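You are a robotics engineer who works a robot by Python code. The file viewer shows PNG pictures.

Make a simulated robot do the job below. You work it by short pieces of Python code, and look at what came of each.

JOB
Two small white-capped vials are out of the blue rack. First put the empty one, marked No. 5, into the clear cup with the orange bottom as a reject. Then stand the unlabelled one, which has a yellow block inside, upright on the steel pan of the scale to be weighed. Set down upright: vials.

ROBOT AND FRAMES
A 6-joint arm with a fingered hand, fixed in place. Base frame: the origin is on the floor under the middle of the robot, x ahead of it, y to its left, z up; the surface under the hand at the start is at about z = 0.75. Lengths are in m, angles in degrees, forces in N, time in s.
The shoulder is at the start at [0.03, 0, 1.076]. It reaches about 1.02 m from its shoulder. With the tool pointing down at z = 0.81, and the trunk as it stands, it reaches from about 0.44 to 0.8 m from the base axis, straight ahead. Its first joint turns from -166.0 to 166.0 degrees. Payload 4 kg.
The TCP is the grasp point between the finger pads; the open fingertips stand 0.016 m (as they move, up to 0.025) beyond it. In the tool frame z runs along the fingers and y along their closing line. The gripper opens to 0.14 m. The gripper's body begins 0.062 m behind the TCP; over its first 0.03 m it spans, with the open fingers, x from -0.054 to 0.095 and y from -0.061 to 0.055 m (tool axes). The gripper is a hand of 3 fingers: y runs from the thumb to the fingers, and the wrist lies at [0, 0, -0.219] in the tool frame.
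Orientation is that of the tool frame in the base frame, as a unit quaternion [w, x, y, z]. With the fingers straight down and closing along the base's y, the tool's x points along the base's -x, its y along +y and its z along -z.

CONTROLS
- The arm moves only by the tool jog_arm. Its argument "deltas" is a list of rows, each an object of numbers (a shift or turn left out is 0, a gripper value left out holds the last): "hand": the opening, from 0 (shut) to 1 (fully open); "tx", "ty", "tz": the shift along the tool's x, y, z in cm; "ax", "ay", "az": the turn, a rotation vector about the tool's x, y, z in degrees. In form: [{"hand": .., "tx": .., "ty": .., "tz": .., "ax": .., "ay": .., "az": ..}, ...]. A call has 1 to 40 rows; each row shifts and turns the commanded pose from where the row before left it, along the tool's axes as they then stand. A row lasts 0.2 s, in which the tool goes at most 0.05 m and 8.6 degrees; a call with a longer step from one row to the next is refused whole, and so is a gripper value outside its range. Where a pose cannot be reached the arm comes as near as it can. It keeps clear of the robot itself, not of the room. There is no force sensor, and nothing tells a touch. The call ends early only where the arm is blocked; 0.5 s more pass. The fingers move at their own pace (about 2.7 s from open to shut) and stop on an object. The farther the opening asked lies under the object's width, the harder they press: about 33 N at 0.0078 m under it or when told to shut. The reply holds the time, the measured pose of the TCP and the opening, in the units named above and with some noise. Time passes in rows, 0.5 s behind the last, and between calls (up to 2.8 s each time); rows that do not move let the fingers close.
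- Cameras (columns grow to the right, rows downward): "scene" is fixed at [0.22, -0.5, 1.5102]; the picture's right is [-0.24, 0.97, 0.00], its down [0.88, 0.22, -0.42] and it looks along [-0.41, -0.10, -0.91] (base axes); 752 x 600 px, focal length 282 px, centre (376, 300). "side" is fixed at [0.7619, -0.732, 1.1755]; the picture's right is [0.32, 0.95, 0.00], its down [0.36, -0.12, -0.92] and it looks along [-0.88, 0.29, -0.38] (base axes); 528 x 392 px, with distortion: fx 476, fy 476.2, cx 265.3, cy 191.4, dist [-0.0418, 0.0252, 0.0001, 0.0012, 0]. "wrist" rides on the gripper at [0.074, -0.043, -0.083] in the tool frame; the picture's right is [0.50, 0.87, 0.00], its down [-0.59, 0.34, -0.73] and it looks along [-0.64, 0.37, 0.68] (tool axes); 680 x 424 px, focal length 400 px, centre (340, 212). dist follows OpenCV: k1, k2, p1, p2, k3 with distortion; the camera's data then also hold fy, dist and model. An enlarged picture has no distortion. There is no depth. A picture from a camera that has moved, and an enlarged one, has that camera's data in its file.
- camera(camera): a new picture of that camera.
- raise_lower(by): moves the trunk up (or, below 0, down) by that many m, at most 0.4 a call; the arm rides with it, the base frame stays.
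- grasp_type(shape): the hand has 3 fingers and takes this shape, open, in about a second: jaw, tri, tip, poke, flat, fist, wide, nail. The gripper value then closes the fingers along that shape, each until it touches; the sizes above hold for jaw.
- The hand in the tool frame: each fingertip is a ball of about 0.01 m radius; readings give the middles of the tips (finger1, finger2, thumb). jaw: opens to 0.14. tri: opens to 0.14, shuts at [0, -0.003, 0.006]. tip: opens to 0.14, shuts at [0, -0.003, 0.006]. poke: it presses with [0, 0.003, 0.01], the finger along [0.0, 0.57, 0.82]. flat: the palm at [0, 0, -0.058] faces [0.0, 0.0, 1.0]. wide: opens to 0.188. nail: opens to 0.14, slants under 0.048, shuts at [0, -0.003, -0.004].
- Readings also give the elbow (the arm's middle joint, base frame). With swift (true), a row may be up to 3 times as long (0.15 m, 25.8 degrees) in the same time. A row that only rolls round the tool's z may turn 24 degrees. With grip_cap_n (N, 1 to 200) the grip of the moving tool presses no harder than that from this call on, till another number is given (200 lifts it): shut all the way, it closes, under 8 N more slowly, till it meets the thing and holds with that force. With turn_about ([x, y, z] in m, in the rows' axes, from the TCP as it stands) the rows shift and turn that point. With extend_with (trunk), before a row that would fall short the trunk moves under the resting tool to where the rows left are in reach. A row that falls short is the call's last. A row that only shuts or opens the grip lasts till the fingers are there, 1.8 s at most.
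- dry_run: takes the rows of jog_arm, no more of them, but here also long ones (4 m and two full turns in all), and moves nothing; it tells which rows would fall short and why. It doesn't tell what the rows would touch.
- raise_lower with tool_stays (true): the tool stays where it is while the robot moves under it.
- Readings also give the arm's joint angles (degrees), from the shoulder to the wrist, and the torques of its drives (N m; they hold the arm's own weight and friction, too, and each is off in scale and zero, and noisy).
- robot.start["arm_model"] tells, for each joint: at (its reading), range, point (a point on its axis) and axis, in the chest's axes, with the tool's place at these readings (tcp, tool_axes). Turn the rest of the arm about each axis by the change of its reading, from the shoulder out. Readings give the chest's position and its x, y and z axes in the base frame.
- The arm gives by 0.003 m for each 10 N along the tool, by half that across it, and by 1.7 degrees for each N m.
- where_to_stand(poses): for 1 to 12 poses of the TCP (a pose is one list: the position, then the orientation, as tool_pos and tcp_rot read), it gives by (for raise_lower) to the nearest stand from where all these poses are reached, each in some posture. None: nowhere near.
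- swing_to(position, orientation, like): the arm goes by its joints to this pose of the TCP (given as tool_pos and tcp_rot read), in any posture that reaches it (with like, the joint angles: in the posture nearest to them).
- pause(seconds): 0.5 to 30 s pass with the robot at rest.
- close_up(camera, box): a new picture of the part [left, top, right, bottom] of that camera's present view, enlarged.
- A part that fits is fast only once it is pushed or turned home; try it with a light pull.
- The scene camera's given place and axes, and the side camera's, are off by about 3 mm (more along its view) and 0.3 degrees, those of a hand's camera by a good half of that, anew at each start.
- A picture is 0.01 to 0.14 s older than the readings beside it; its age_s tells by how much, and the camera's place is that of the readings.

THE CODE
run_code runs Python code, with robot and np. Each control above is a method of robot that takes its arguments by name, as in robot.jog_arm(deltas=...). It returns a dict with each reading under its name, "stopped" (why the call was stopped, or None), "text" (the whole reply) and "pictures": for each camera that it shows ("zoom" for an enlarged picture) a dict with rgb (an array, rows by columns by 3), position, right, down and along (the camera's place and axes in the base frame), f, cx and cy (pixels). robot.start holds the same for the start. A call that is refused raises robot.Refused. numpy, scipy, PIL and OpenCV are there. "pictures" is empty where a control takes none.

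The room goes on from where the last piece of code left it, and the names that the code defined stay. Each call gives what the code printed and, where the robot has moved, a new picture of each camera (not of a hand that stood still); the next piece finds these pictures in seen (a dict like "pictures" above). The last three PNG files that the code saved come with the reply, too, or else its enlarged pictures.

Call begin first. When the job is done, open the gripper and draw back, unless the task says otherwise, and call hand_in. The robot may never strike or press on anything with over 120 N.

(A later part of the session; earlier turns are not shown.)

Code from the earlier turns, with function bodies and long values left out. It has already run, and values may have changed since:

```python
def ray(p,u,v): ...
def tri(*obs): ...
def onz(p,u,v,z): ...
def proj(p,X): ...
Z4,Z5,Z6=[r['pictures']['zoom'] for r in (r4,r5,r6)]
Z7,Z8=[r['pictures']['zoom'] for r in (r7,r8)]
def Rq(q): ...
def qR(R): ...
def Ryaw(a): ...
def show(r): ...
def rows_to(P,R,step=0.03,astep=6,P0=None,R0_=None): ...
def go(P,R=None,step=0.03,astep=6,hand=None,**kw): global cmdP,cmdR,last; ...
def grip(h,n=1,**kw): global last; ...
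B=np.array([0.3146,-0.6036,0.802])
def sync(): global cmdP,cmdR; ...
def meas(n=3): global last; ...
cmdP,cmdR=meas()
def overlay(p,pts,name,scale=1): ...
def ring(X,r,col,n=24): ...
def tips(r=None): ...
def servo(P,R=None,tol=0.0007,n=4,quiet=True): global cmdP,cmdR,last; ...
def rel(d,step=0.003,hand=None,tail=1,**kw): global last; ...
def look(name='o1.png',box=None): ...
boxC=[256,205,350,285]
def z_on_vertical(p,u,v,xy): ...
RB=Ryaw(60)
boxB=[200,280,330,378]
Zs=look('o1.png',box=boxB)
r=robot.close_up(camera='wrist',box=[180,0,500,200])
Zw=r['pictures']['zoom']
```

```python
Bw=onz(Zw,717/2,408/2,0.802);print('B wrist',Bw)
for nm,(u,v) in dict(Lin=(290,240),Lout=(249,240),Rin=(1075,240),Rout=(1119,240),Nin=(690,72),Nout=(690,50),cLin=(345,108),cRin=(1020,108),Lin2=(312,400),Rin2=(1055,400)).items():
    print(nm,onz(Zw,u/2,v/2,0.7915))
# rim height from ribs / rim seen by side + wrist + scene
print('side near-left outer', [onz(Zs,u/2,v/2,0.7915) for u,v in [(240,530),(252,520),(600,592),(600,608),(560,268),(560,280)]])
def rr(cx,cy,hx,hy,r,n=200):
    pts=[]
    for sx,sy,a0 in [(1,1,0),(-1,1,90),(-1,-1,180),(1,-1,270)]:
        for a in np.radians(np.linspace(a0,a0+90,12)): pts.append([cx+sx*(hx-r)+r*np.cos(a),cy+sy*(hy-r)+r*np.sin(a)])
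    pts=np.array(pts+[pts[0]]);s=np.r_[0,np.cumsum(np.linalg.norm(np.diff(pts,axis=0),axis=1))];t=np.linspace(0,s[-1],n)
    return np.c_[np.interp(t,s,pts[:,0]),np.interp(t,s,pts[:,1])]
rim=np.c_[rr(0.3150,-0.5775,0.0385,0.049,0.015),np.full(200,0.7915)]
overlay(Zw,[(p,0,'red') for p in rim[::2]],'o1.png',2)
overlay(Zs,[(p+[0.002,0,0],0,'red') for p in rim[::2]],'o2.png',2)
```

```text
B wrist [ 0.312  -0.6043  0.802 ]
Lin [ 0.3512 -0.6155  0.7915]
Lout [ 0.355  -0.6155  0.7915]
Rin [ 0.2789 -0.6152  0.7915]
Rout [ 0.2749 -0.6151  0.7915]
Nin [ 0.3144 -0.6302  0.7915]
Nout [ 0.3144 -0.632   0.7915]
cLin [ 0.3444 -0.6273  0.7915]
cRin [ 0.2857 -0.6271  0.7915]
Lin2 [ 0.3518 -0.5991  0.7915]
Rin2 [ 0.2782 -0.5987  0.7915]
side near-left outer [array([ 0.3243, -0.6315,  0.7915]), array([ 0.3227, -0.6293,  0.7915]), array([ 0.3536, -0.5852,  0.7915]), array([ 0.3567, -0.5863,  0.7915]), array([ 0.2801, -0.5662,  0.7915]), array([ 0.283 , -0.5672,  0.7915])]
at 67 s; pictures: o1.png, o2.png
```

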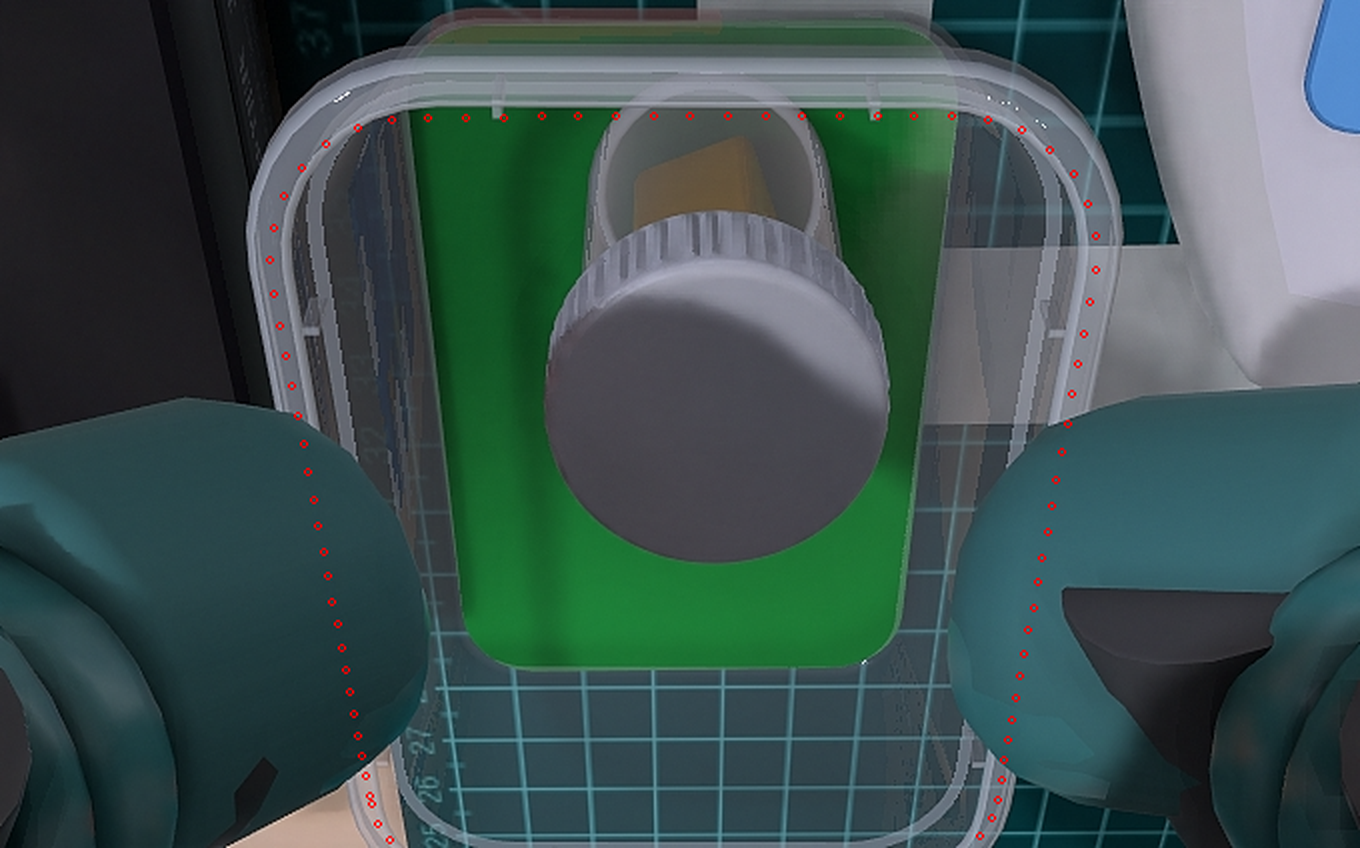

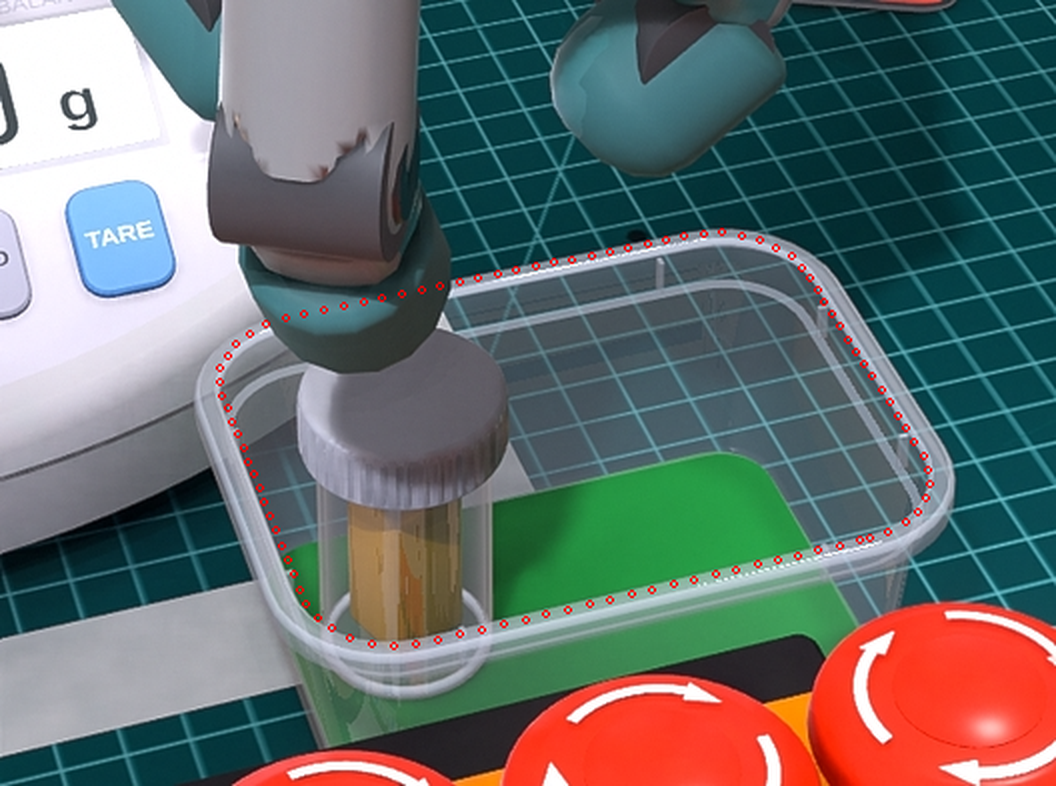

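```python
def rimset(): return np.vstack([np.c_[rr(0.3150,-0.578,0.0365+k,0.049+k,0.014+k,400),np.full(400,0.7915)] for k in (0,0.002,0.004)])
RIM=rimset()
def fclear(xy,zc,ang,gap):
    e=np.array([np.cos(ang),np.sin(ang),0]);a=np.r_[xy,zc]+e*(0.016+0.0136+gap);ax=e*np.cos(0.65)+np.array([0,0,np.sin(0.65)])
    t=np.clip((RIM-a)@ax,0,0.016);return np.linalg.norm(RIM-a-t[:,None]*ax,axis=1).min()-0.0136
def zmin(xy,ang,gap):
    for z in np.arange(0.808,0.79,-0.0002):
        if fclear(xy,z,ang,gap)<0: return z
    return 0.79
for yaw in range(30,95,5):
    print(yaw,[[round((zmin([0.312,-0.6043],np.radians(yaw+o),g)-0.802)*1000,1) for o in (150,30,-90)] for g in (0,0.002)])
```

```text
30 [[np.float64(2.4), -12.0, np.float64(3.0)], [np.float64(2.8), -12.0, np.float64(3.0)]]
35 [[np.float64(2.4), -12.0, np.float64(3.0)], [np.float64(2.8), -12.0, np.float64(3.0)]]
40 [[np.float64(2.2), -12.0, np.float64(3.0)], [np.float64(2.8), -12.0, np.float64(3.0)]]
45 [[np.float64(2.0), -12.0, np.float64(2.8)], [np.float64(2.6), -12.0, np.float64(3.0)]]
50 [[np.float64(1.8), -12.0, np.float64(2.4)], [np.float64(2.6), -12.0, np.float64(2.8)]]
55 [[np.float64(1.8), -12.0, np.float64(1.8)], [np.float64(2.4), -12.0, np.float64(2.2)]]
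60 [[np.float64(2.0), -12.0, np.float64(0.4)], [np.float64(2.6), -12.0, np.float64(1.2)]]
65 [[np.float64(2.2), -12.0, np.float64(-1.4)], [np.float64(2.8), -12.0, np.float64(0.2)]]
70 [[np.float64(2.6), -12.0, np.float64(-2.0)], [np.float64(3.0), -12.0, np.float64(-0.6)]]
75 [[np.float64(2.8), -12.0, np.float64(-1.8)], [np.float64(3.0), -12.0, np.float64(-0.4)]]
80 [[np.float64(3.0), -12.0, np.float64(-1.4)], [np.float64(3.0), -12.0, np.float64(0.2)]]
85 [[np.float64(3.0), -12.0, np.float64(-1.2)], [np.float64(3.0), -12.0, np.float64(0.4)]]
90 [[np.float64(3.0), -12.0, np.float64(-1.0)], [np.float64(3.0), -12.0, np.float64(0.4)]]
at 67 s; pictures: none, as the robot has not moved
```

```python
B2=np.array([0.3122,-0.6042,0.802]);RB=Ryaw(62)
sync();go([B2[0],B2[1],0.832],RB,step=0.006,hand=0.265)
sync();rel([B2[0]-cmdP[0],B2[1]-cmdP[1],0.821-cmdP[2]],step=0.002)
boxB=[205,290,305,364]
Zs=look('o1.png',box=boxB)
r=robot.close_up(camera='wrist',box=[140,30,540,280]);Zw=r['pictures']['zoom'];overlay(Zw,ring(B2,0.016,'yellow'),'o3.png',2)
```

```text
t 68.7 pos [0.3141, -0.604, 0.8332] rpy [-0.2 -0.  61.8] w 0.0374 stopped None
  tips [[0.0253, 0.0152, 0.0063], [-0.0247, 0.014, 0.0048], [0.0003, -0.0288, 0.0043]] q [64.8, 58.2, 0.0, 129.8, 0.1, 89.9, 143.3] tau [0.3, -19.02, 0.07, -8.28, 0.15, 0.07, 0.02]
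t 70.4 pos [0.3108, -0.6059, 0.8193] rpy [-0.2 -0.  61.8] w 0.0371 stopped None
  tips [[0.0253, 0.0152, 0.0063], [-0.0247, 0.014, 0.0048], [0.0003, -0.0288, 0.0043]] q [65.2, 59.6, 0.0, 131.1, 0.1, 89.9, 142.9] tau [0.49, -19.58, -0.06, -8.34, 0.17, 0.05, -0.03]
at 70 s; pictures: scene, wrist, side, o1.png, o3.png
```

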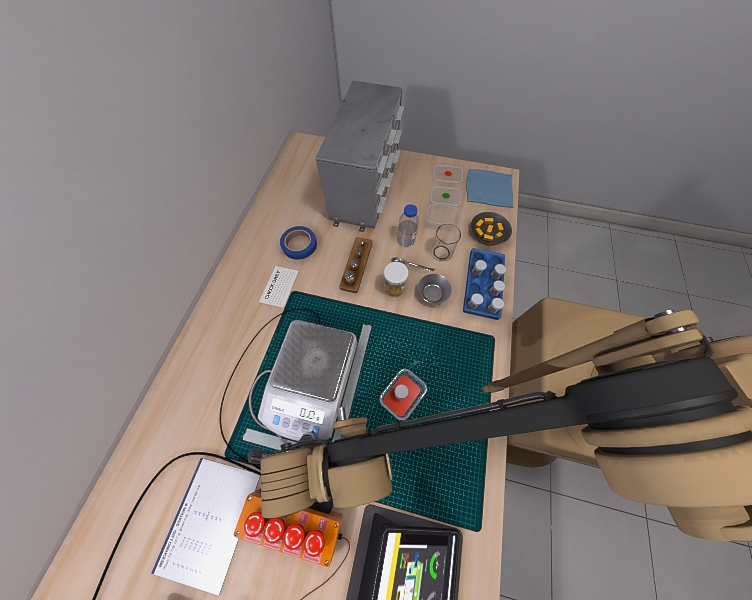

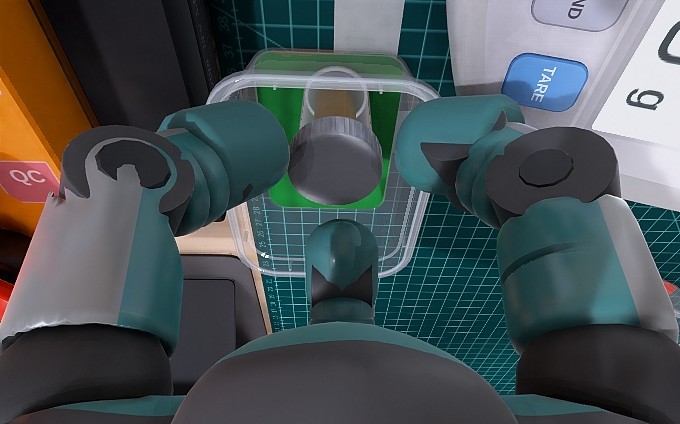

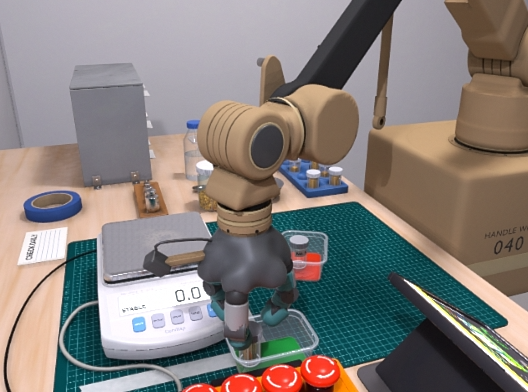

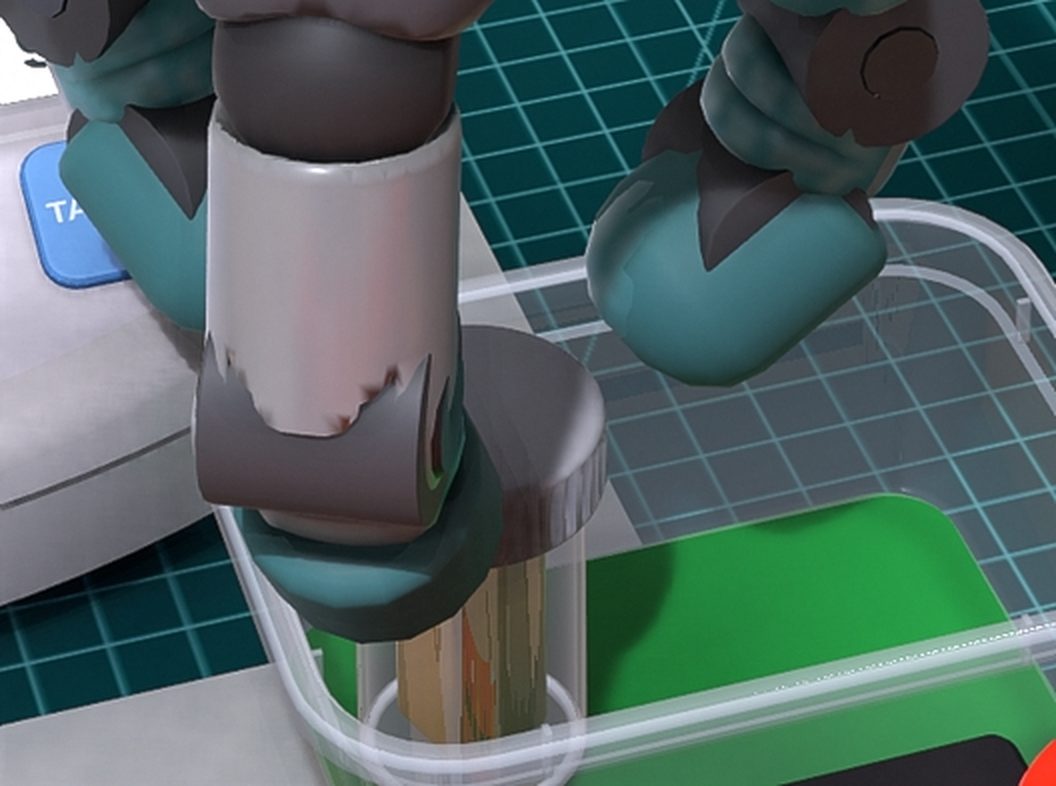

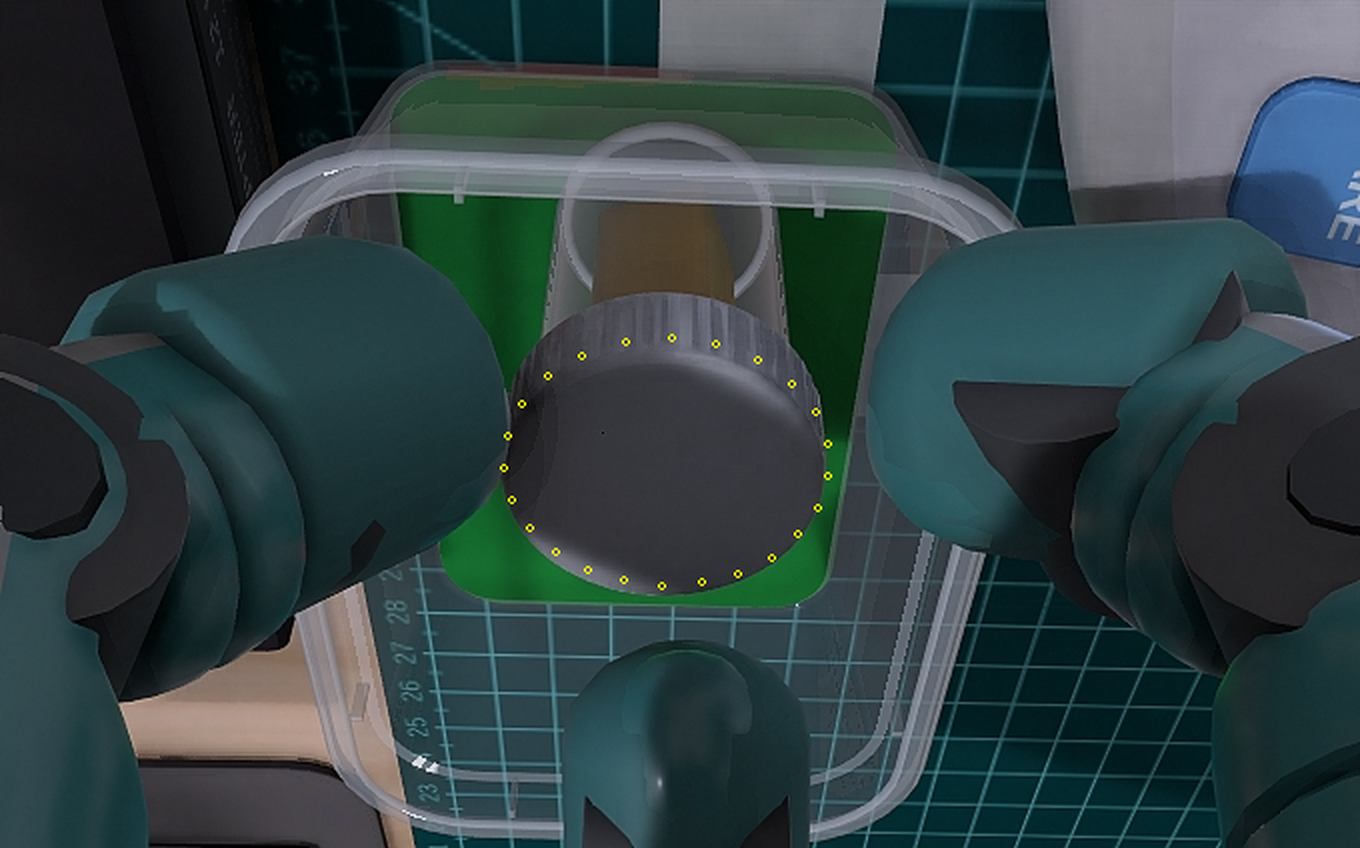

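```python
from scipy.optimize import least_squares
W0=robot.start['pictures']['wrist'];Rs=Rq(robot.start['tcp_rot'])
camT=dict(position=np.array([0.074,-0.043,-0.083]),right=Rs.inv().apply(W0['right']),down=Rs.inv().apply(W0['down']),along=Rs.inv().apply(W0['along']))
def capfit(intr,l,r_,b,rad=0.0158):
    p=dict(camT,**intr)
    def res(X):
        uv=np.array([proj(p,X+[rad*np.cos(a),rad*np.sin(a),0.0008]) for a in np.linspace(0,2*np.pi,180)])
        return [uv[:,0].min()-l/2,uv[:,0].max()-r_/2,uv[:,1].max()-b/2]
    return least_squares(res,[0,0,0.01],x_scale=0.001).x
r=robot.close_up(camera='wrist',box=[120,0,560,274]);I1={k:r['pictures']['zoom'][k] for k in ('f','cx','cy')}
I2={k:Zw[k] for k in ('f','cx','cy')}
print('A held',capfit(I1,532,853,724)*1000,'A released',capfit(I1,517,847,718)*1000)
c=capfit(I2,505,826,594);print('B now',c*1000,'base',cmdR.apply(c)*1000)
overlay(r['pictures']['zoom'],[],'o3.png',2)
```

```text
A held [-1.3557  1.7207  1.6293] A released [ 0.7159 -0.664  -0.0168]
B now [-4.3318  0.3681 16.9514] base [  1.7657   3.9814 -16.9493]
at 70 s; pictures: o3.png
```

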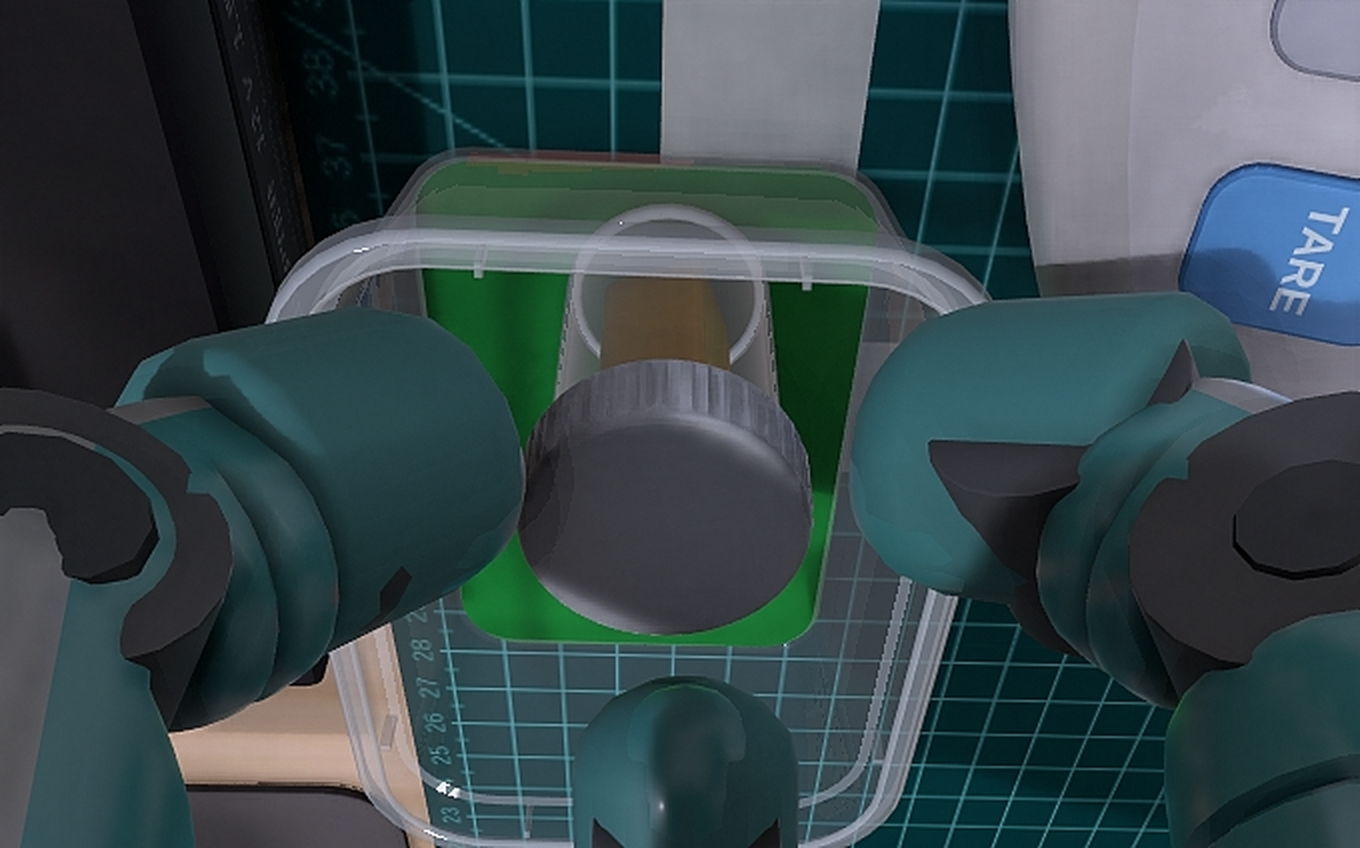

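```python
c=capfit(I1,518,812,634);print('B now',c*1000,'base',cmdR.apply(c)*1000)
rel([0.0019,0.0026,0],step=0.0015,tail=0)
rel([0,0,-0.0045],step=0.0015)
def wz(name='o3.png'):
    r=robot.close_up(camera='wrist',box=[120,0,560,274]);overlay(r['pictures']['zoom'],[],name,2);return r['pictures']['zoom']
Zs=look('o1.png',box=boxB);Zw=wz()
```

```text
B now [-4.0154 -0.0262 16.4806] base [  1.9627   3.5167 -16.4777]
t 71.3 pos [0.313, -0.6032, 0.8203] rpy [-0.2 -0.  61.8] w 0.0371 stopped None
  tips [[0.0253, 0.0152, 0.0063], [-0.0247, 0.014, 0.0048], [0.0003, -0.0288, 0.0043]] q [64.9, 59.3, 0.0, 131.3, 0.1, 89.9, 143.2] tau [0.28, -19.34, 0.02, -8.07, 0.15, 0.1, 0.05]
t 72.3 pos [0.3132, -0.6024, 0.816] rpy [-0.2 -0.  61.8] w 0.0371 stopped None
  tips [[0.0253, 0.0152, 0.0063], [-0.0247, 0.014, 0.0048], [0.0003, -0.0288, 0.0043]] q [64.9, 59.7, 0.0, 131.7, 0.1, 89.9, 143.2] tau [0.13, -19.28, 0.04, -8.13, 0.14, 0.09, 0.01]
at 72 s; pictures: scene, wrist, side, o1.png, o3.png
```

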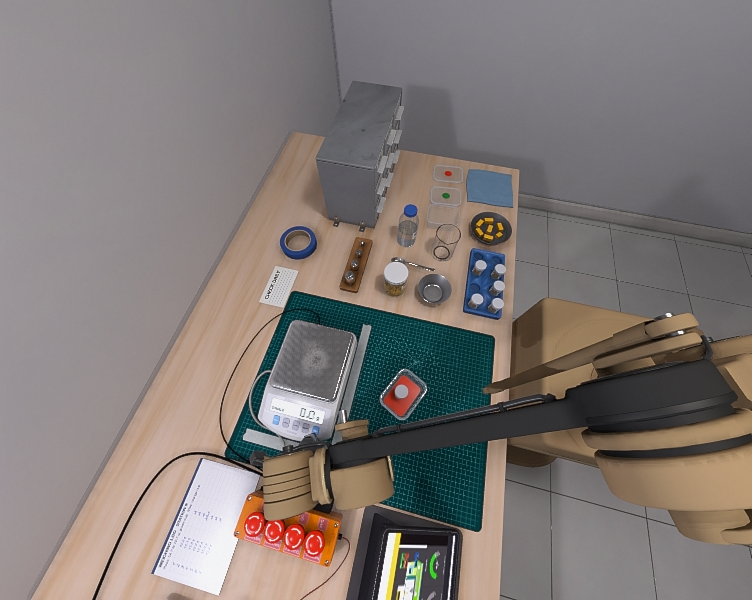

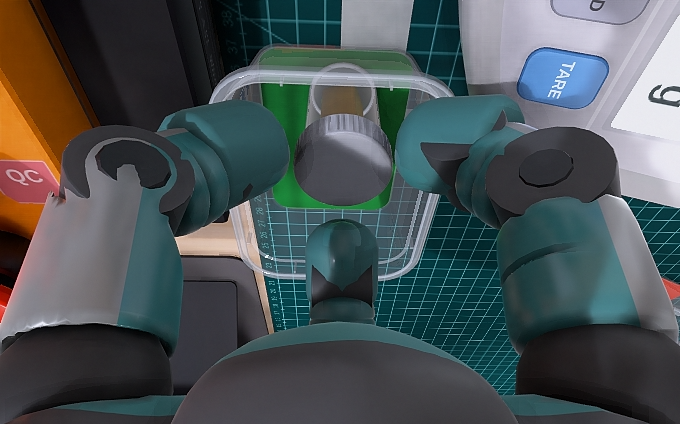

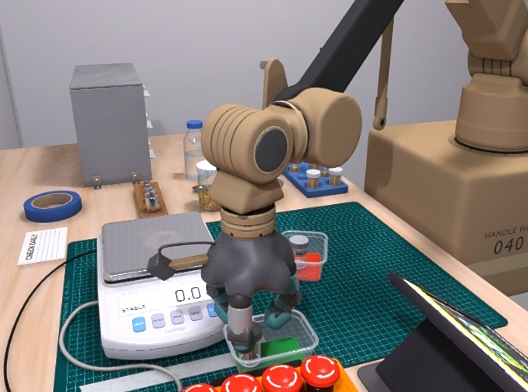

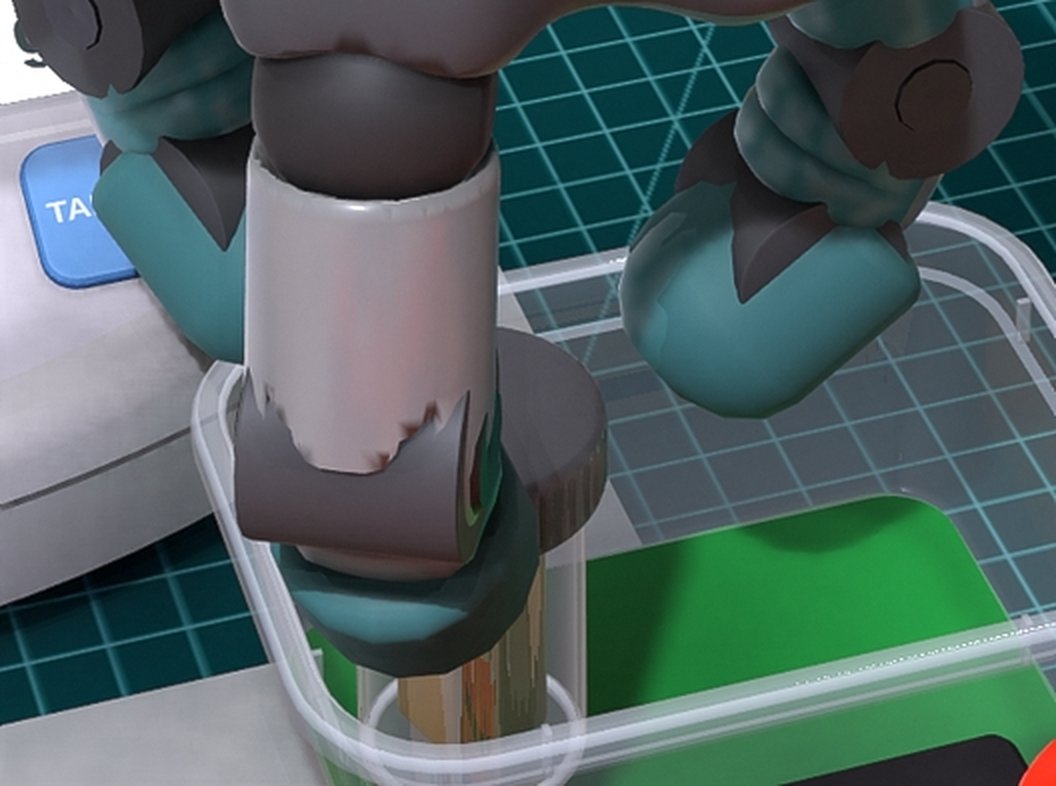

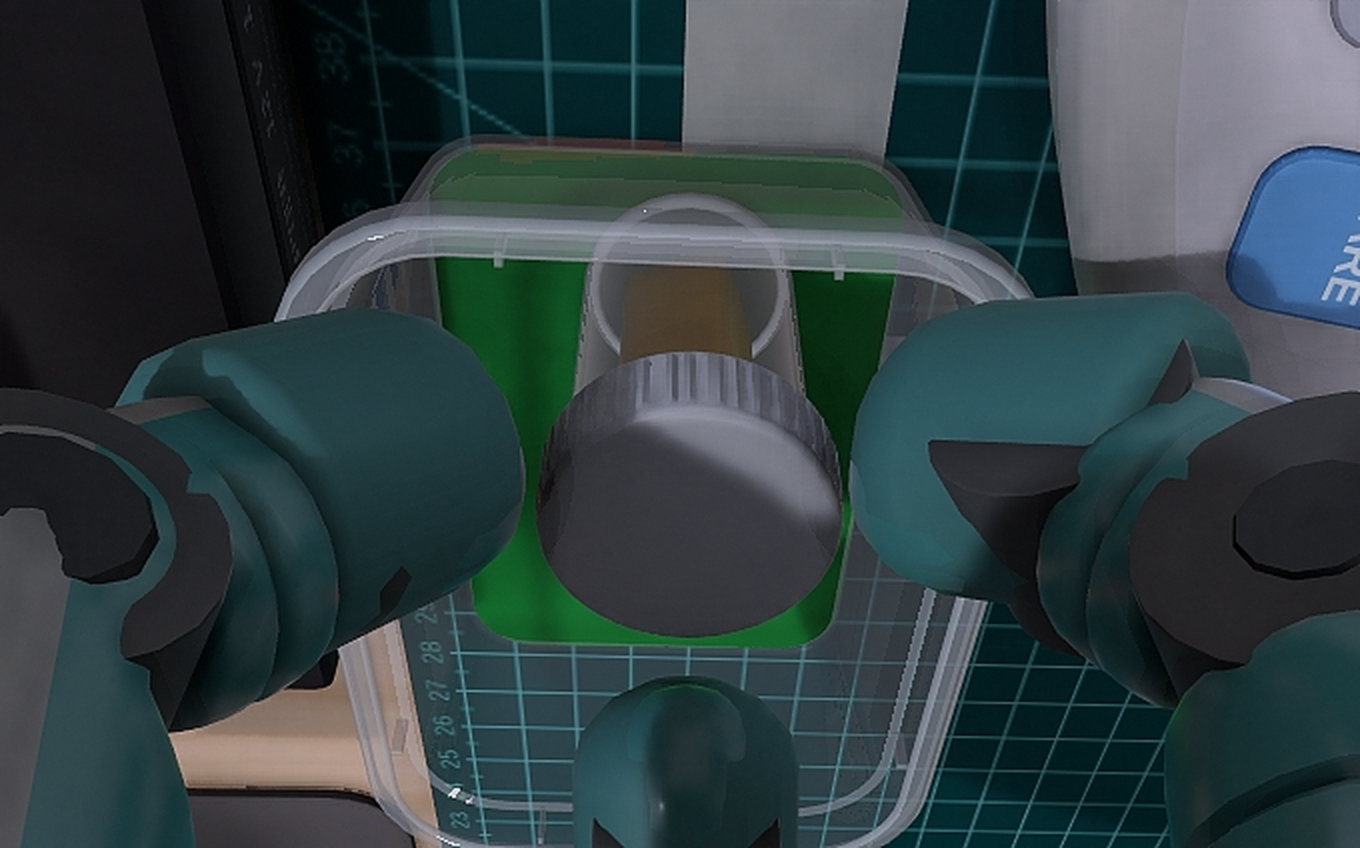

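```python
c=capfit(I1,537,843,637);print('B now',c*1000,'base',cmdR.apply(c)*1000)
# in the side camera's frame the cap is at B=(0.3146,-0.6036)
o,d=ray(Zs,748/2,293/2);t=(0.3146-0.001-o[0])/d[0];print('finger2 sphere',o+t*d)
o,d=ray(Zs,405/2,553/2);t=(0.3146+0.029-o[0])/d[0];print('thumb sphere',o+t*d)
print('px per mm',2*Zs['f']/((B-Zs['position'])@Zs['along'])/1000)
```

```text
B now [ 0.3533  0.5012 12.6438] base [ -0.5739  -0.0837 -12.6454]
finger2 sphere [ 0.3136 -0.5688  0.81  ]
thumb sphere [ 0.3436 -0.6189  0.8097]
px per mm 8.727528904962815
at 72 s; pictures: none, as the robot has not moved
```

```python
rel([0,-0.0003,-0.0043],step=0.001)
Zs=look('o1.png',box=boxB);Zw=wz()
```

```text
t 73.7 pos [0.3128, -0.6024, 0.812] rpy [-0.2 -0.  61.8] w 0.0371 stopped None
  tips [[0.0253, 0.0152, 0.0063], [-0.0247, 0.014, 0.0048], [0.0003, -0.0288, 0.0043]] q [64.9, 60.2, 0.0, 132.1, 0.1, 89.9, 143.2] tau [0.41, -19.4, -0.02, -8.1, 0.17, 0.05, 0.03]
at 74 s; pictures: scene, wrist, side, o1.png, o3.png
```

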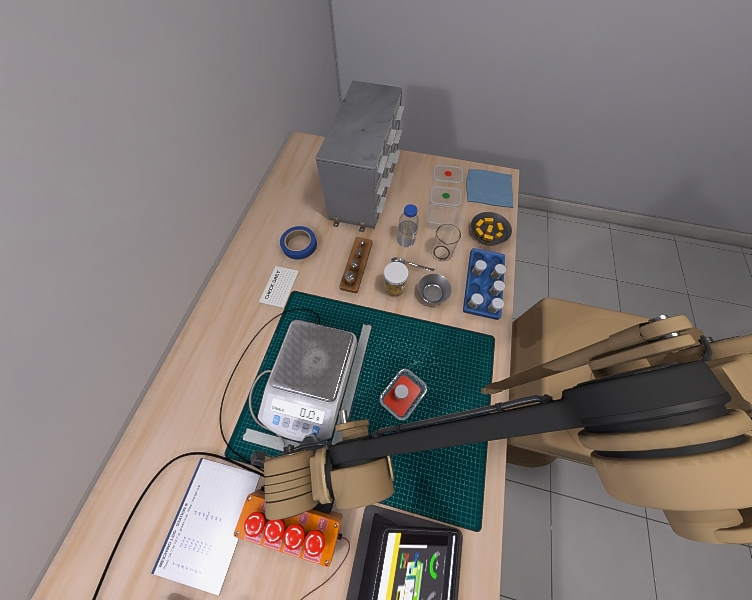

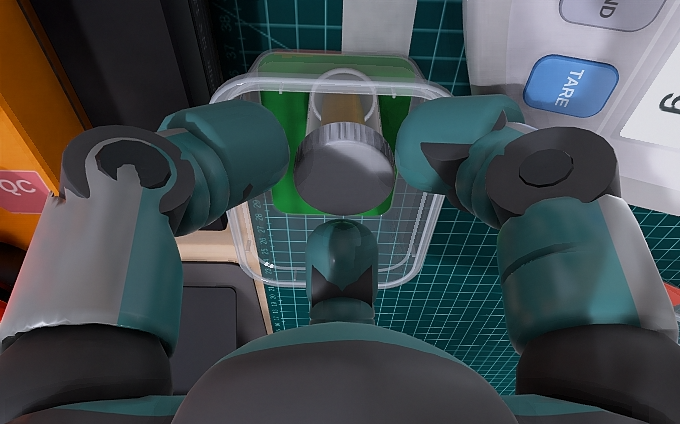

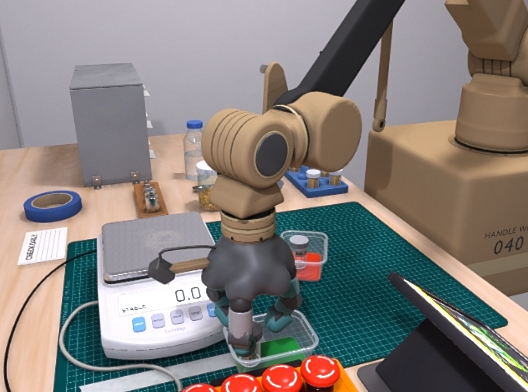

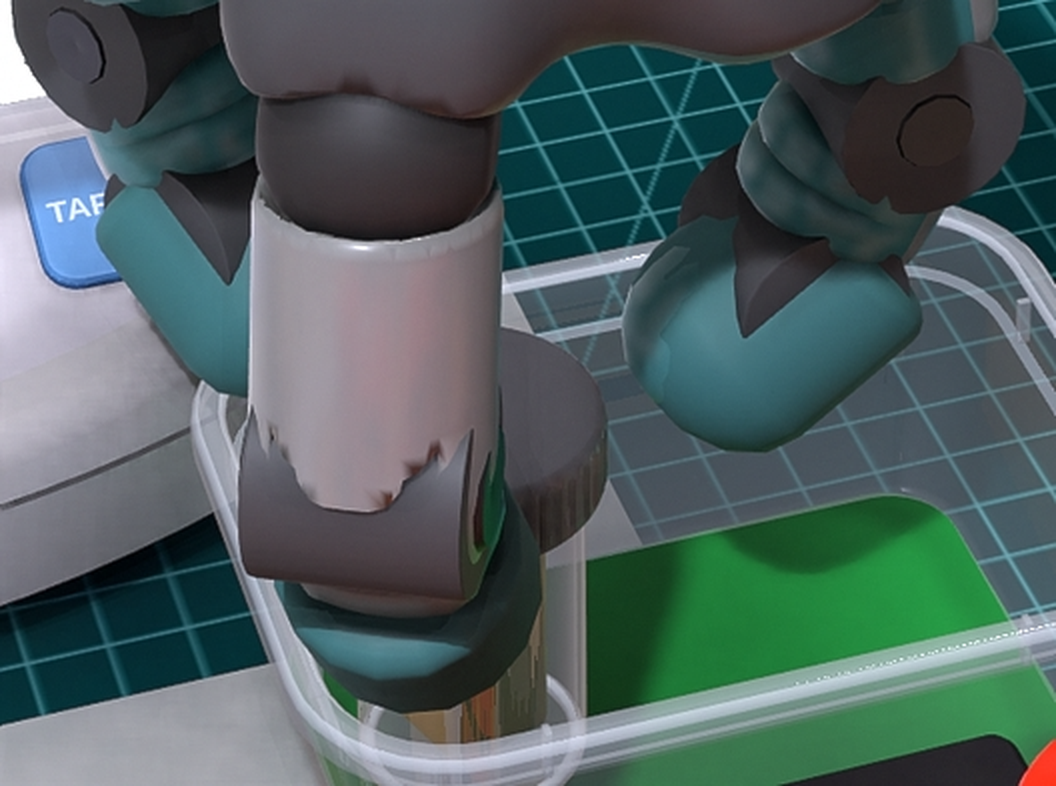

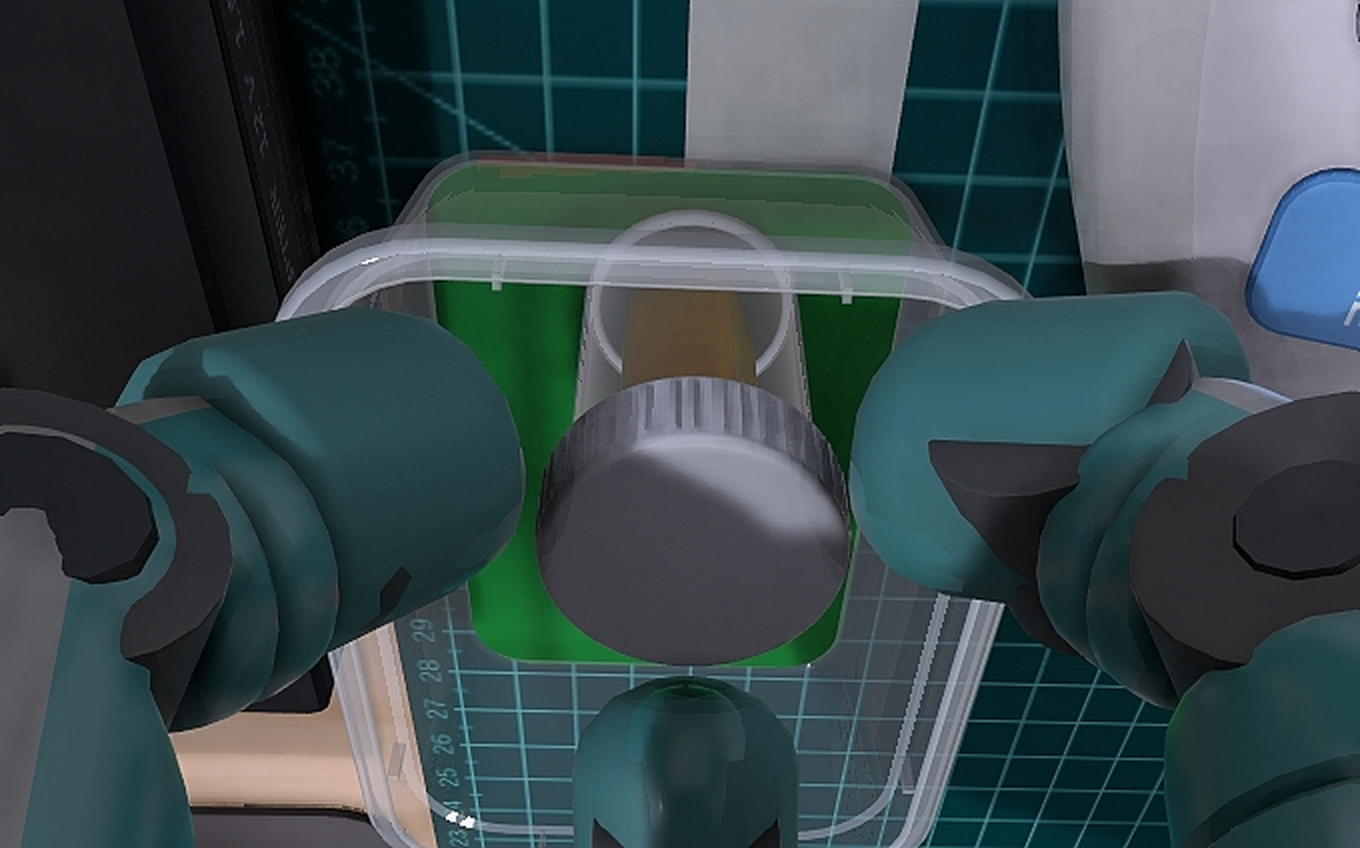

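```python
grip(0.0,1,grip_cap_n=4)
last=robot.pause(seconds=0.5);show(last)
boxB=[205,300,305,374]
Zs=look('o1.png',box=boxB);Zw=wz()
```

```text
t 74.8 pos [0.3128, -0.6024, 0.8122] rpy [-0.2 -0.  61.8] w 0.0269 stopped None
  tips [[0.0204, 0.0118, 0.0061], [-0.0196, 0.012, 0.0051], [-0.0003, -0.0232, 0.0045]] q [64.9, 60.2, 0.0, 132.1, 0.1, 89.9, 143.2] tau [0.31, -19.23, 0.01, -7.69, 0.18, 0.06, 0.03]
t 75.4 pos [0.3128, -0.6024, 0.8123] rpy [-0.3  0.  61.8] w 0.0264 stopped None
  tips [[0.0204, 0.0118, 0.0061], [-0.0208, 0.0113, 0.0048], [-0.0003, -0.0232, 0.0045]] q [64.9, 60.2, 0.0, 132.1, 0.1, 89.9, 143.2] tau [0.19, -19.62, 0.09, -7.92, 0.15, 0.12, 0.06]
at 75 s; pictures: scene, wrist, side, o1.png, o3.png
```

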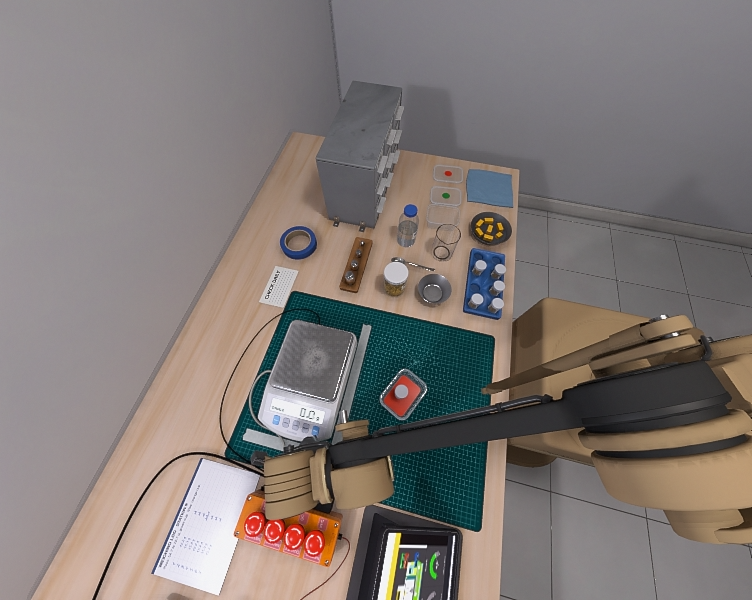

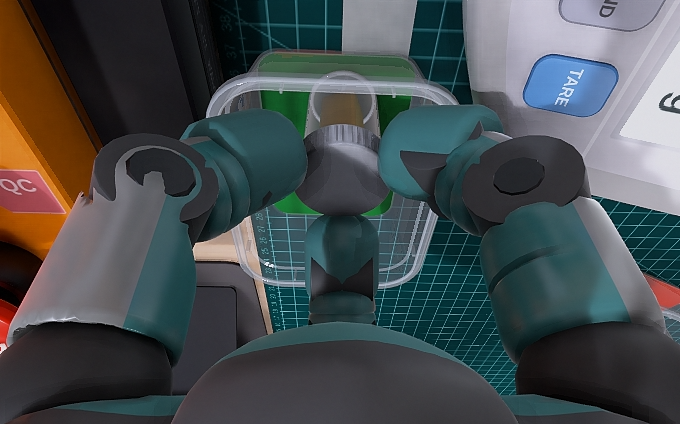

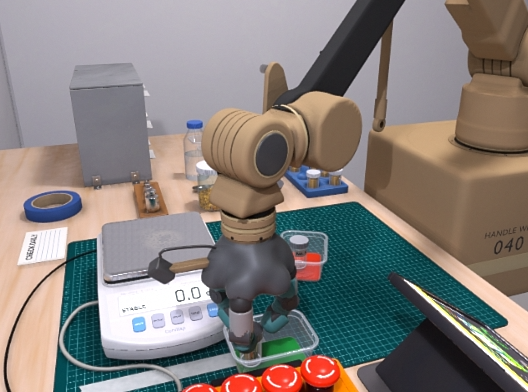

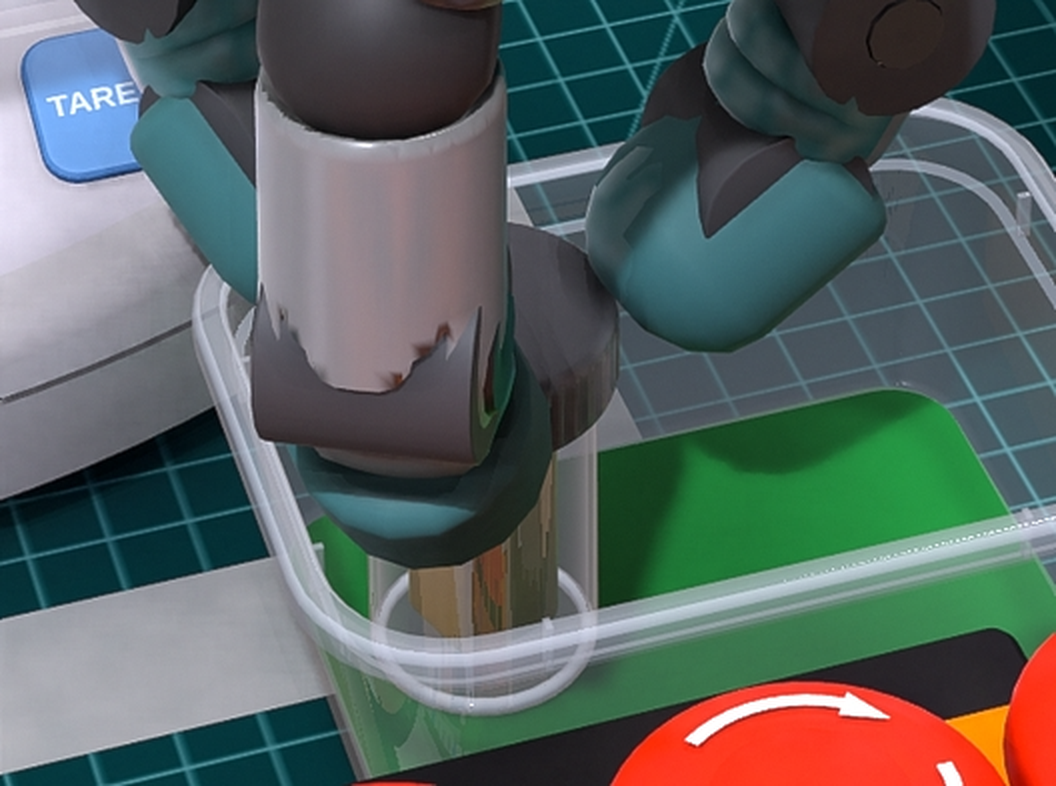

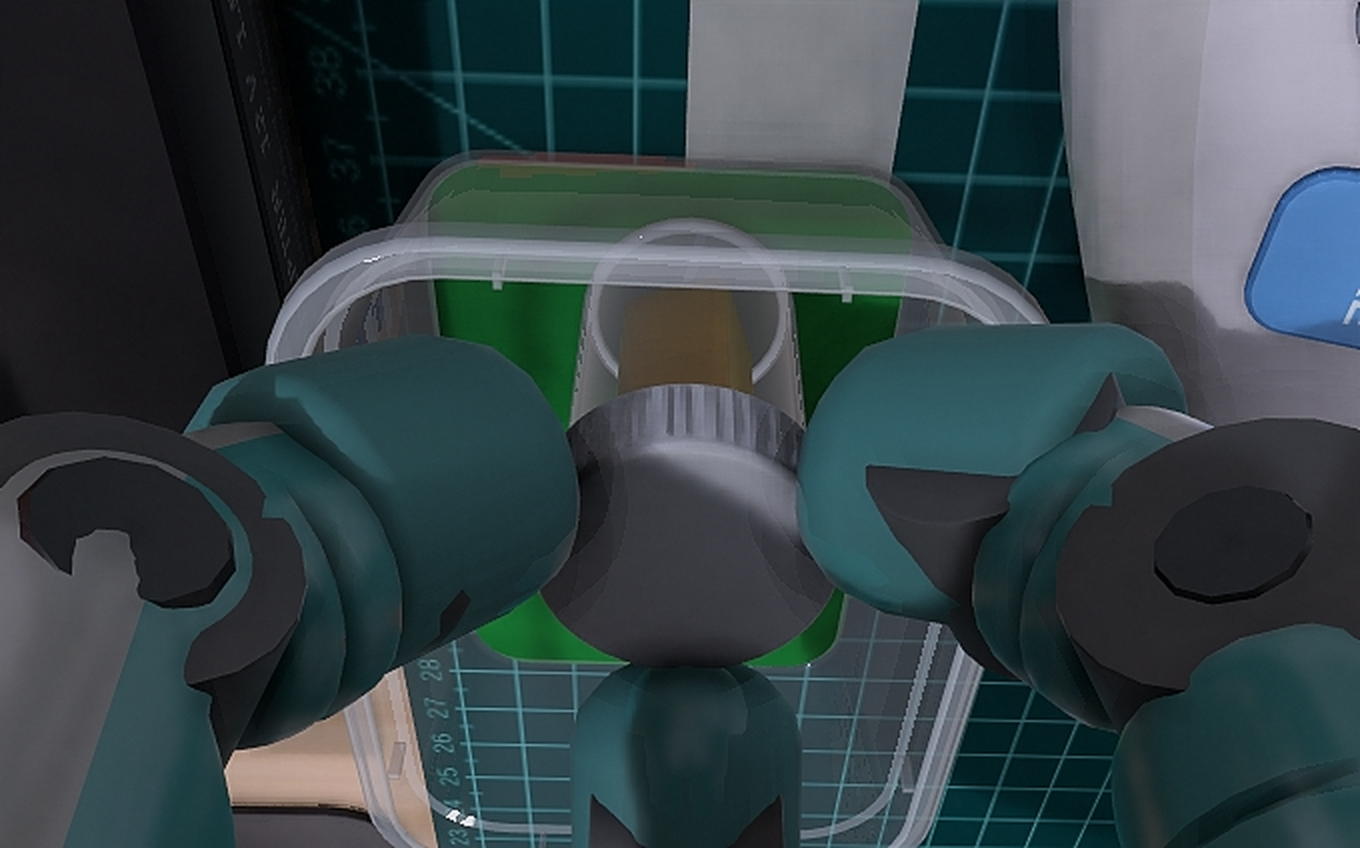

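```python
rel([0,0,0.0025],step=0.001)
Zs=look('o1.png',box=boxB);Zw=wz()
```

```text
t 76.2 pos [0.3134, -0.6026, 0.8123] rpy [-0.2 -0.  61.8] w 0.0265 stopped None
  tips [[0.0204, 0.0118, 0.0061], [-0.0208, 0.0113, 0.0048], [-0.0003, -0.0232, 0.0045]] q [64.9, 60.1, 0.0, 132.0, 0.1, 89.9, 143.3] tau [0.35, -19.61, -0.19, -8.11, 0.13, 0.09, 0.0]
at 76 s; pictures: scene, wrist, side, o1.png, o3.png
```

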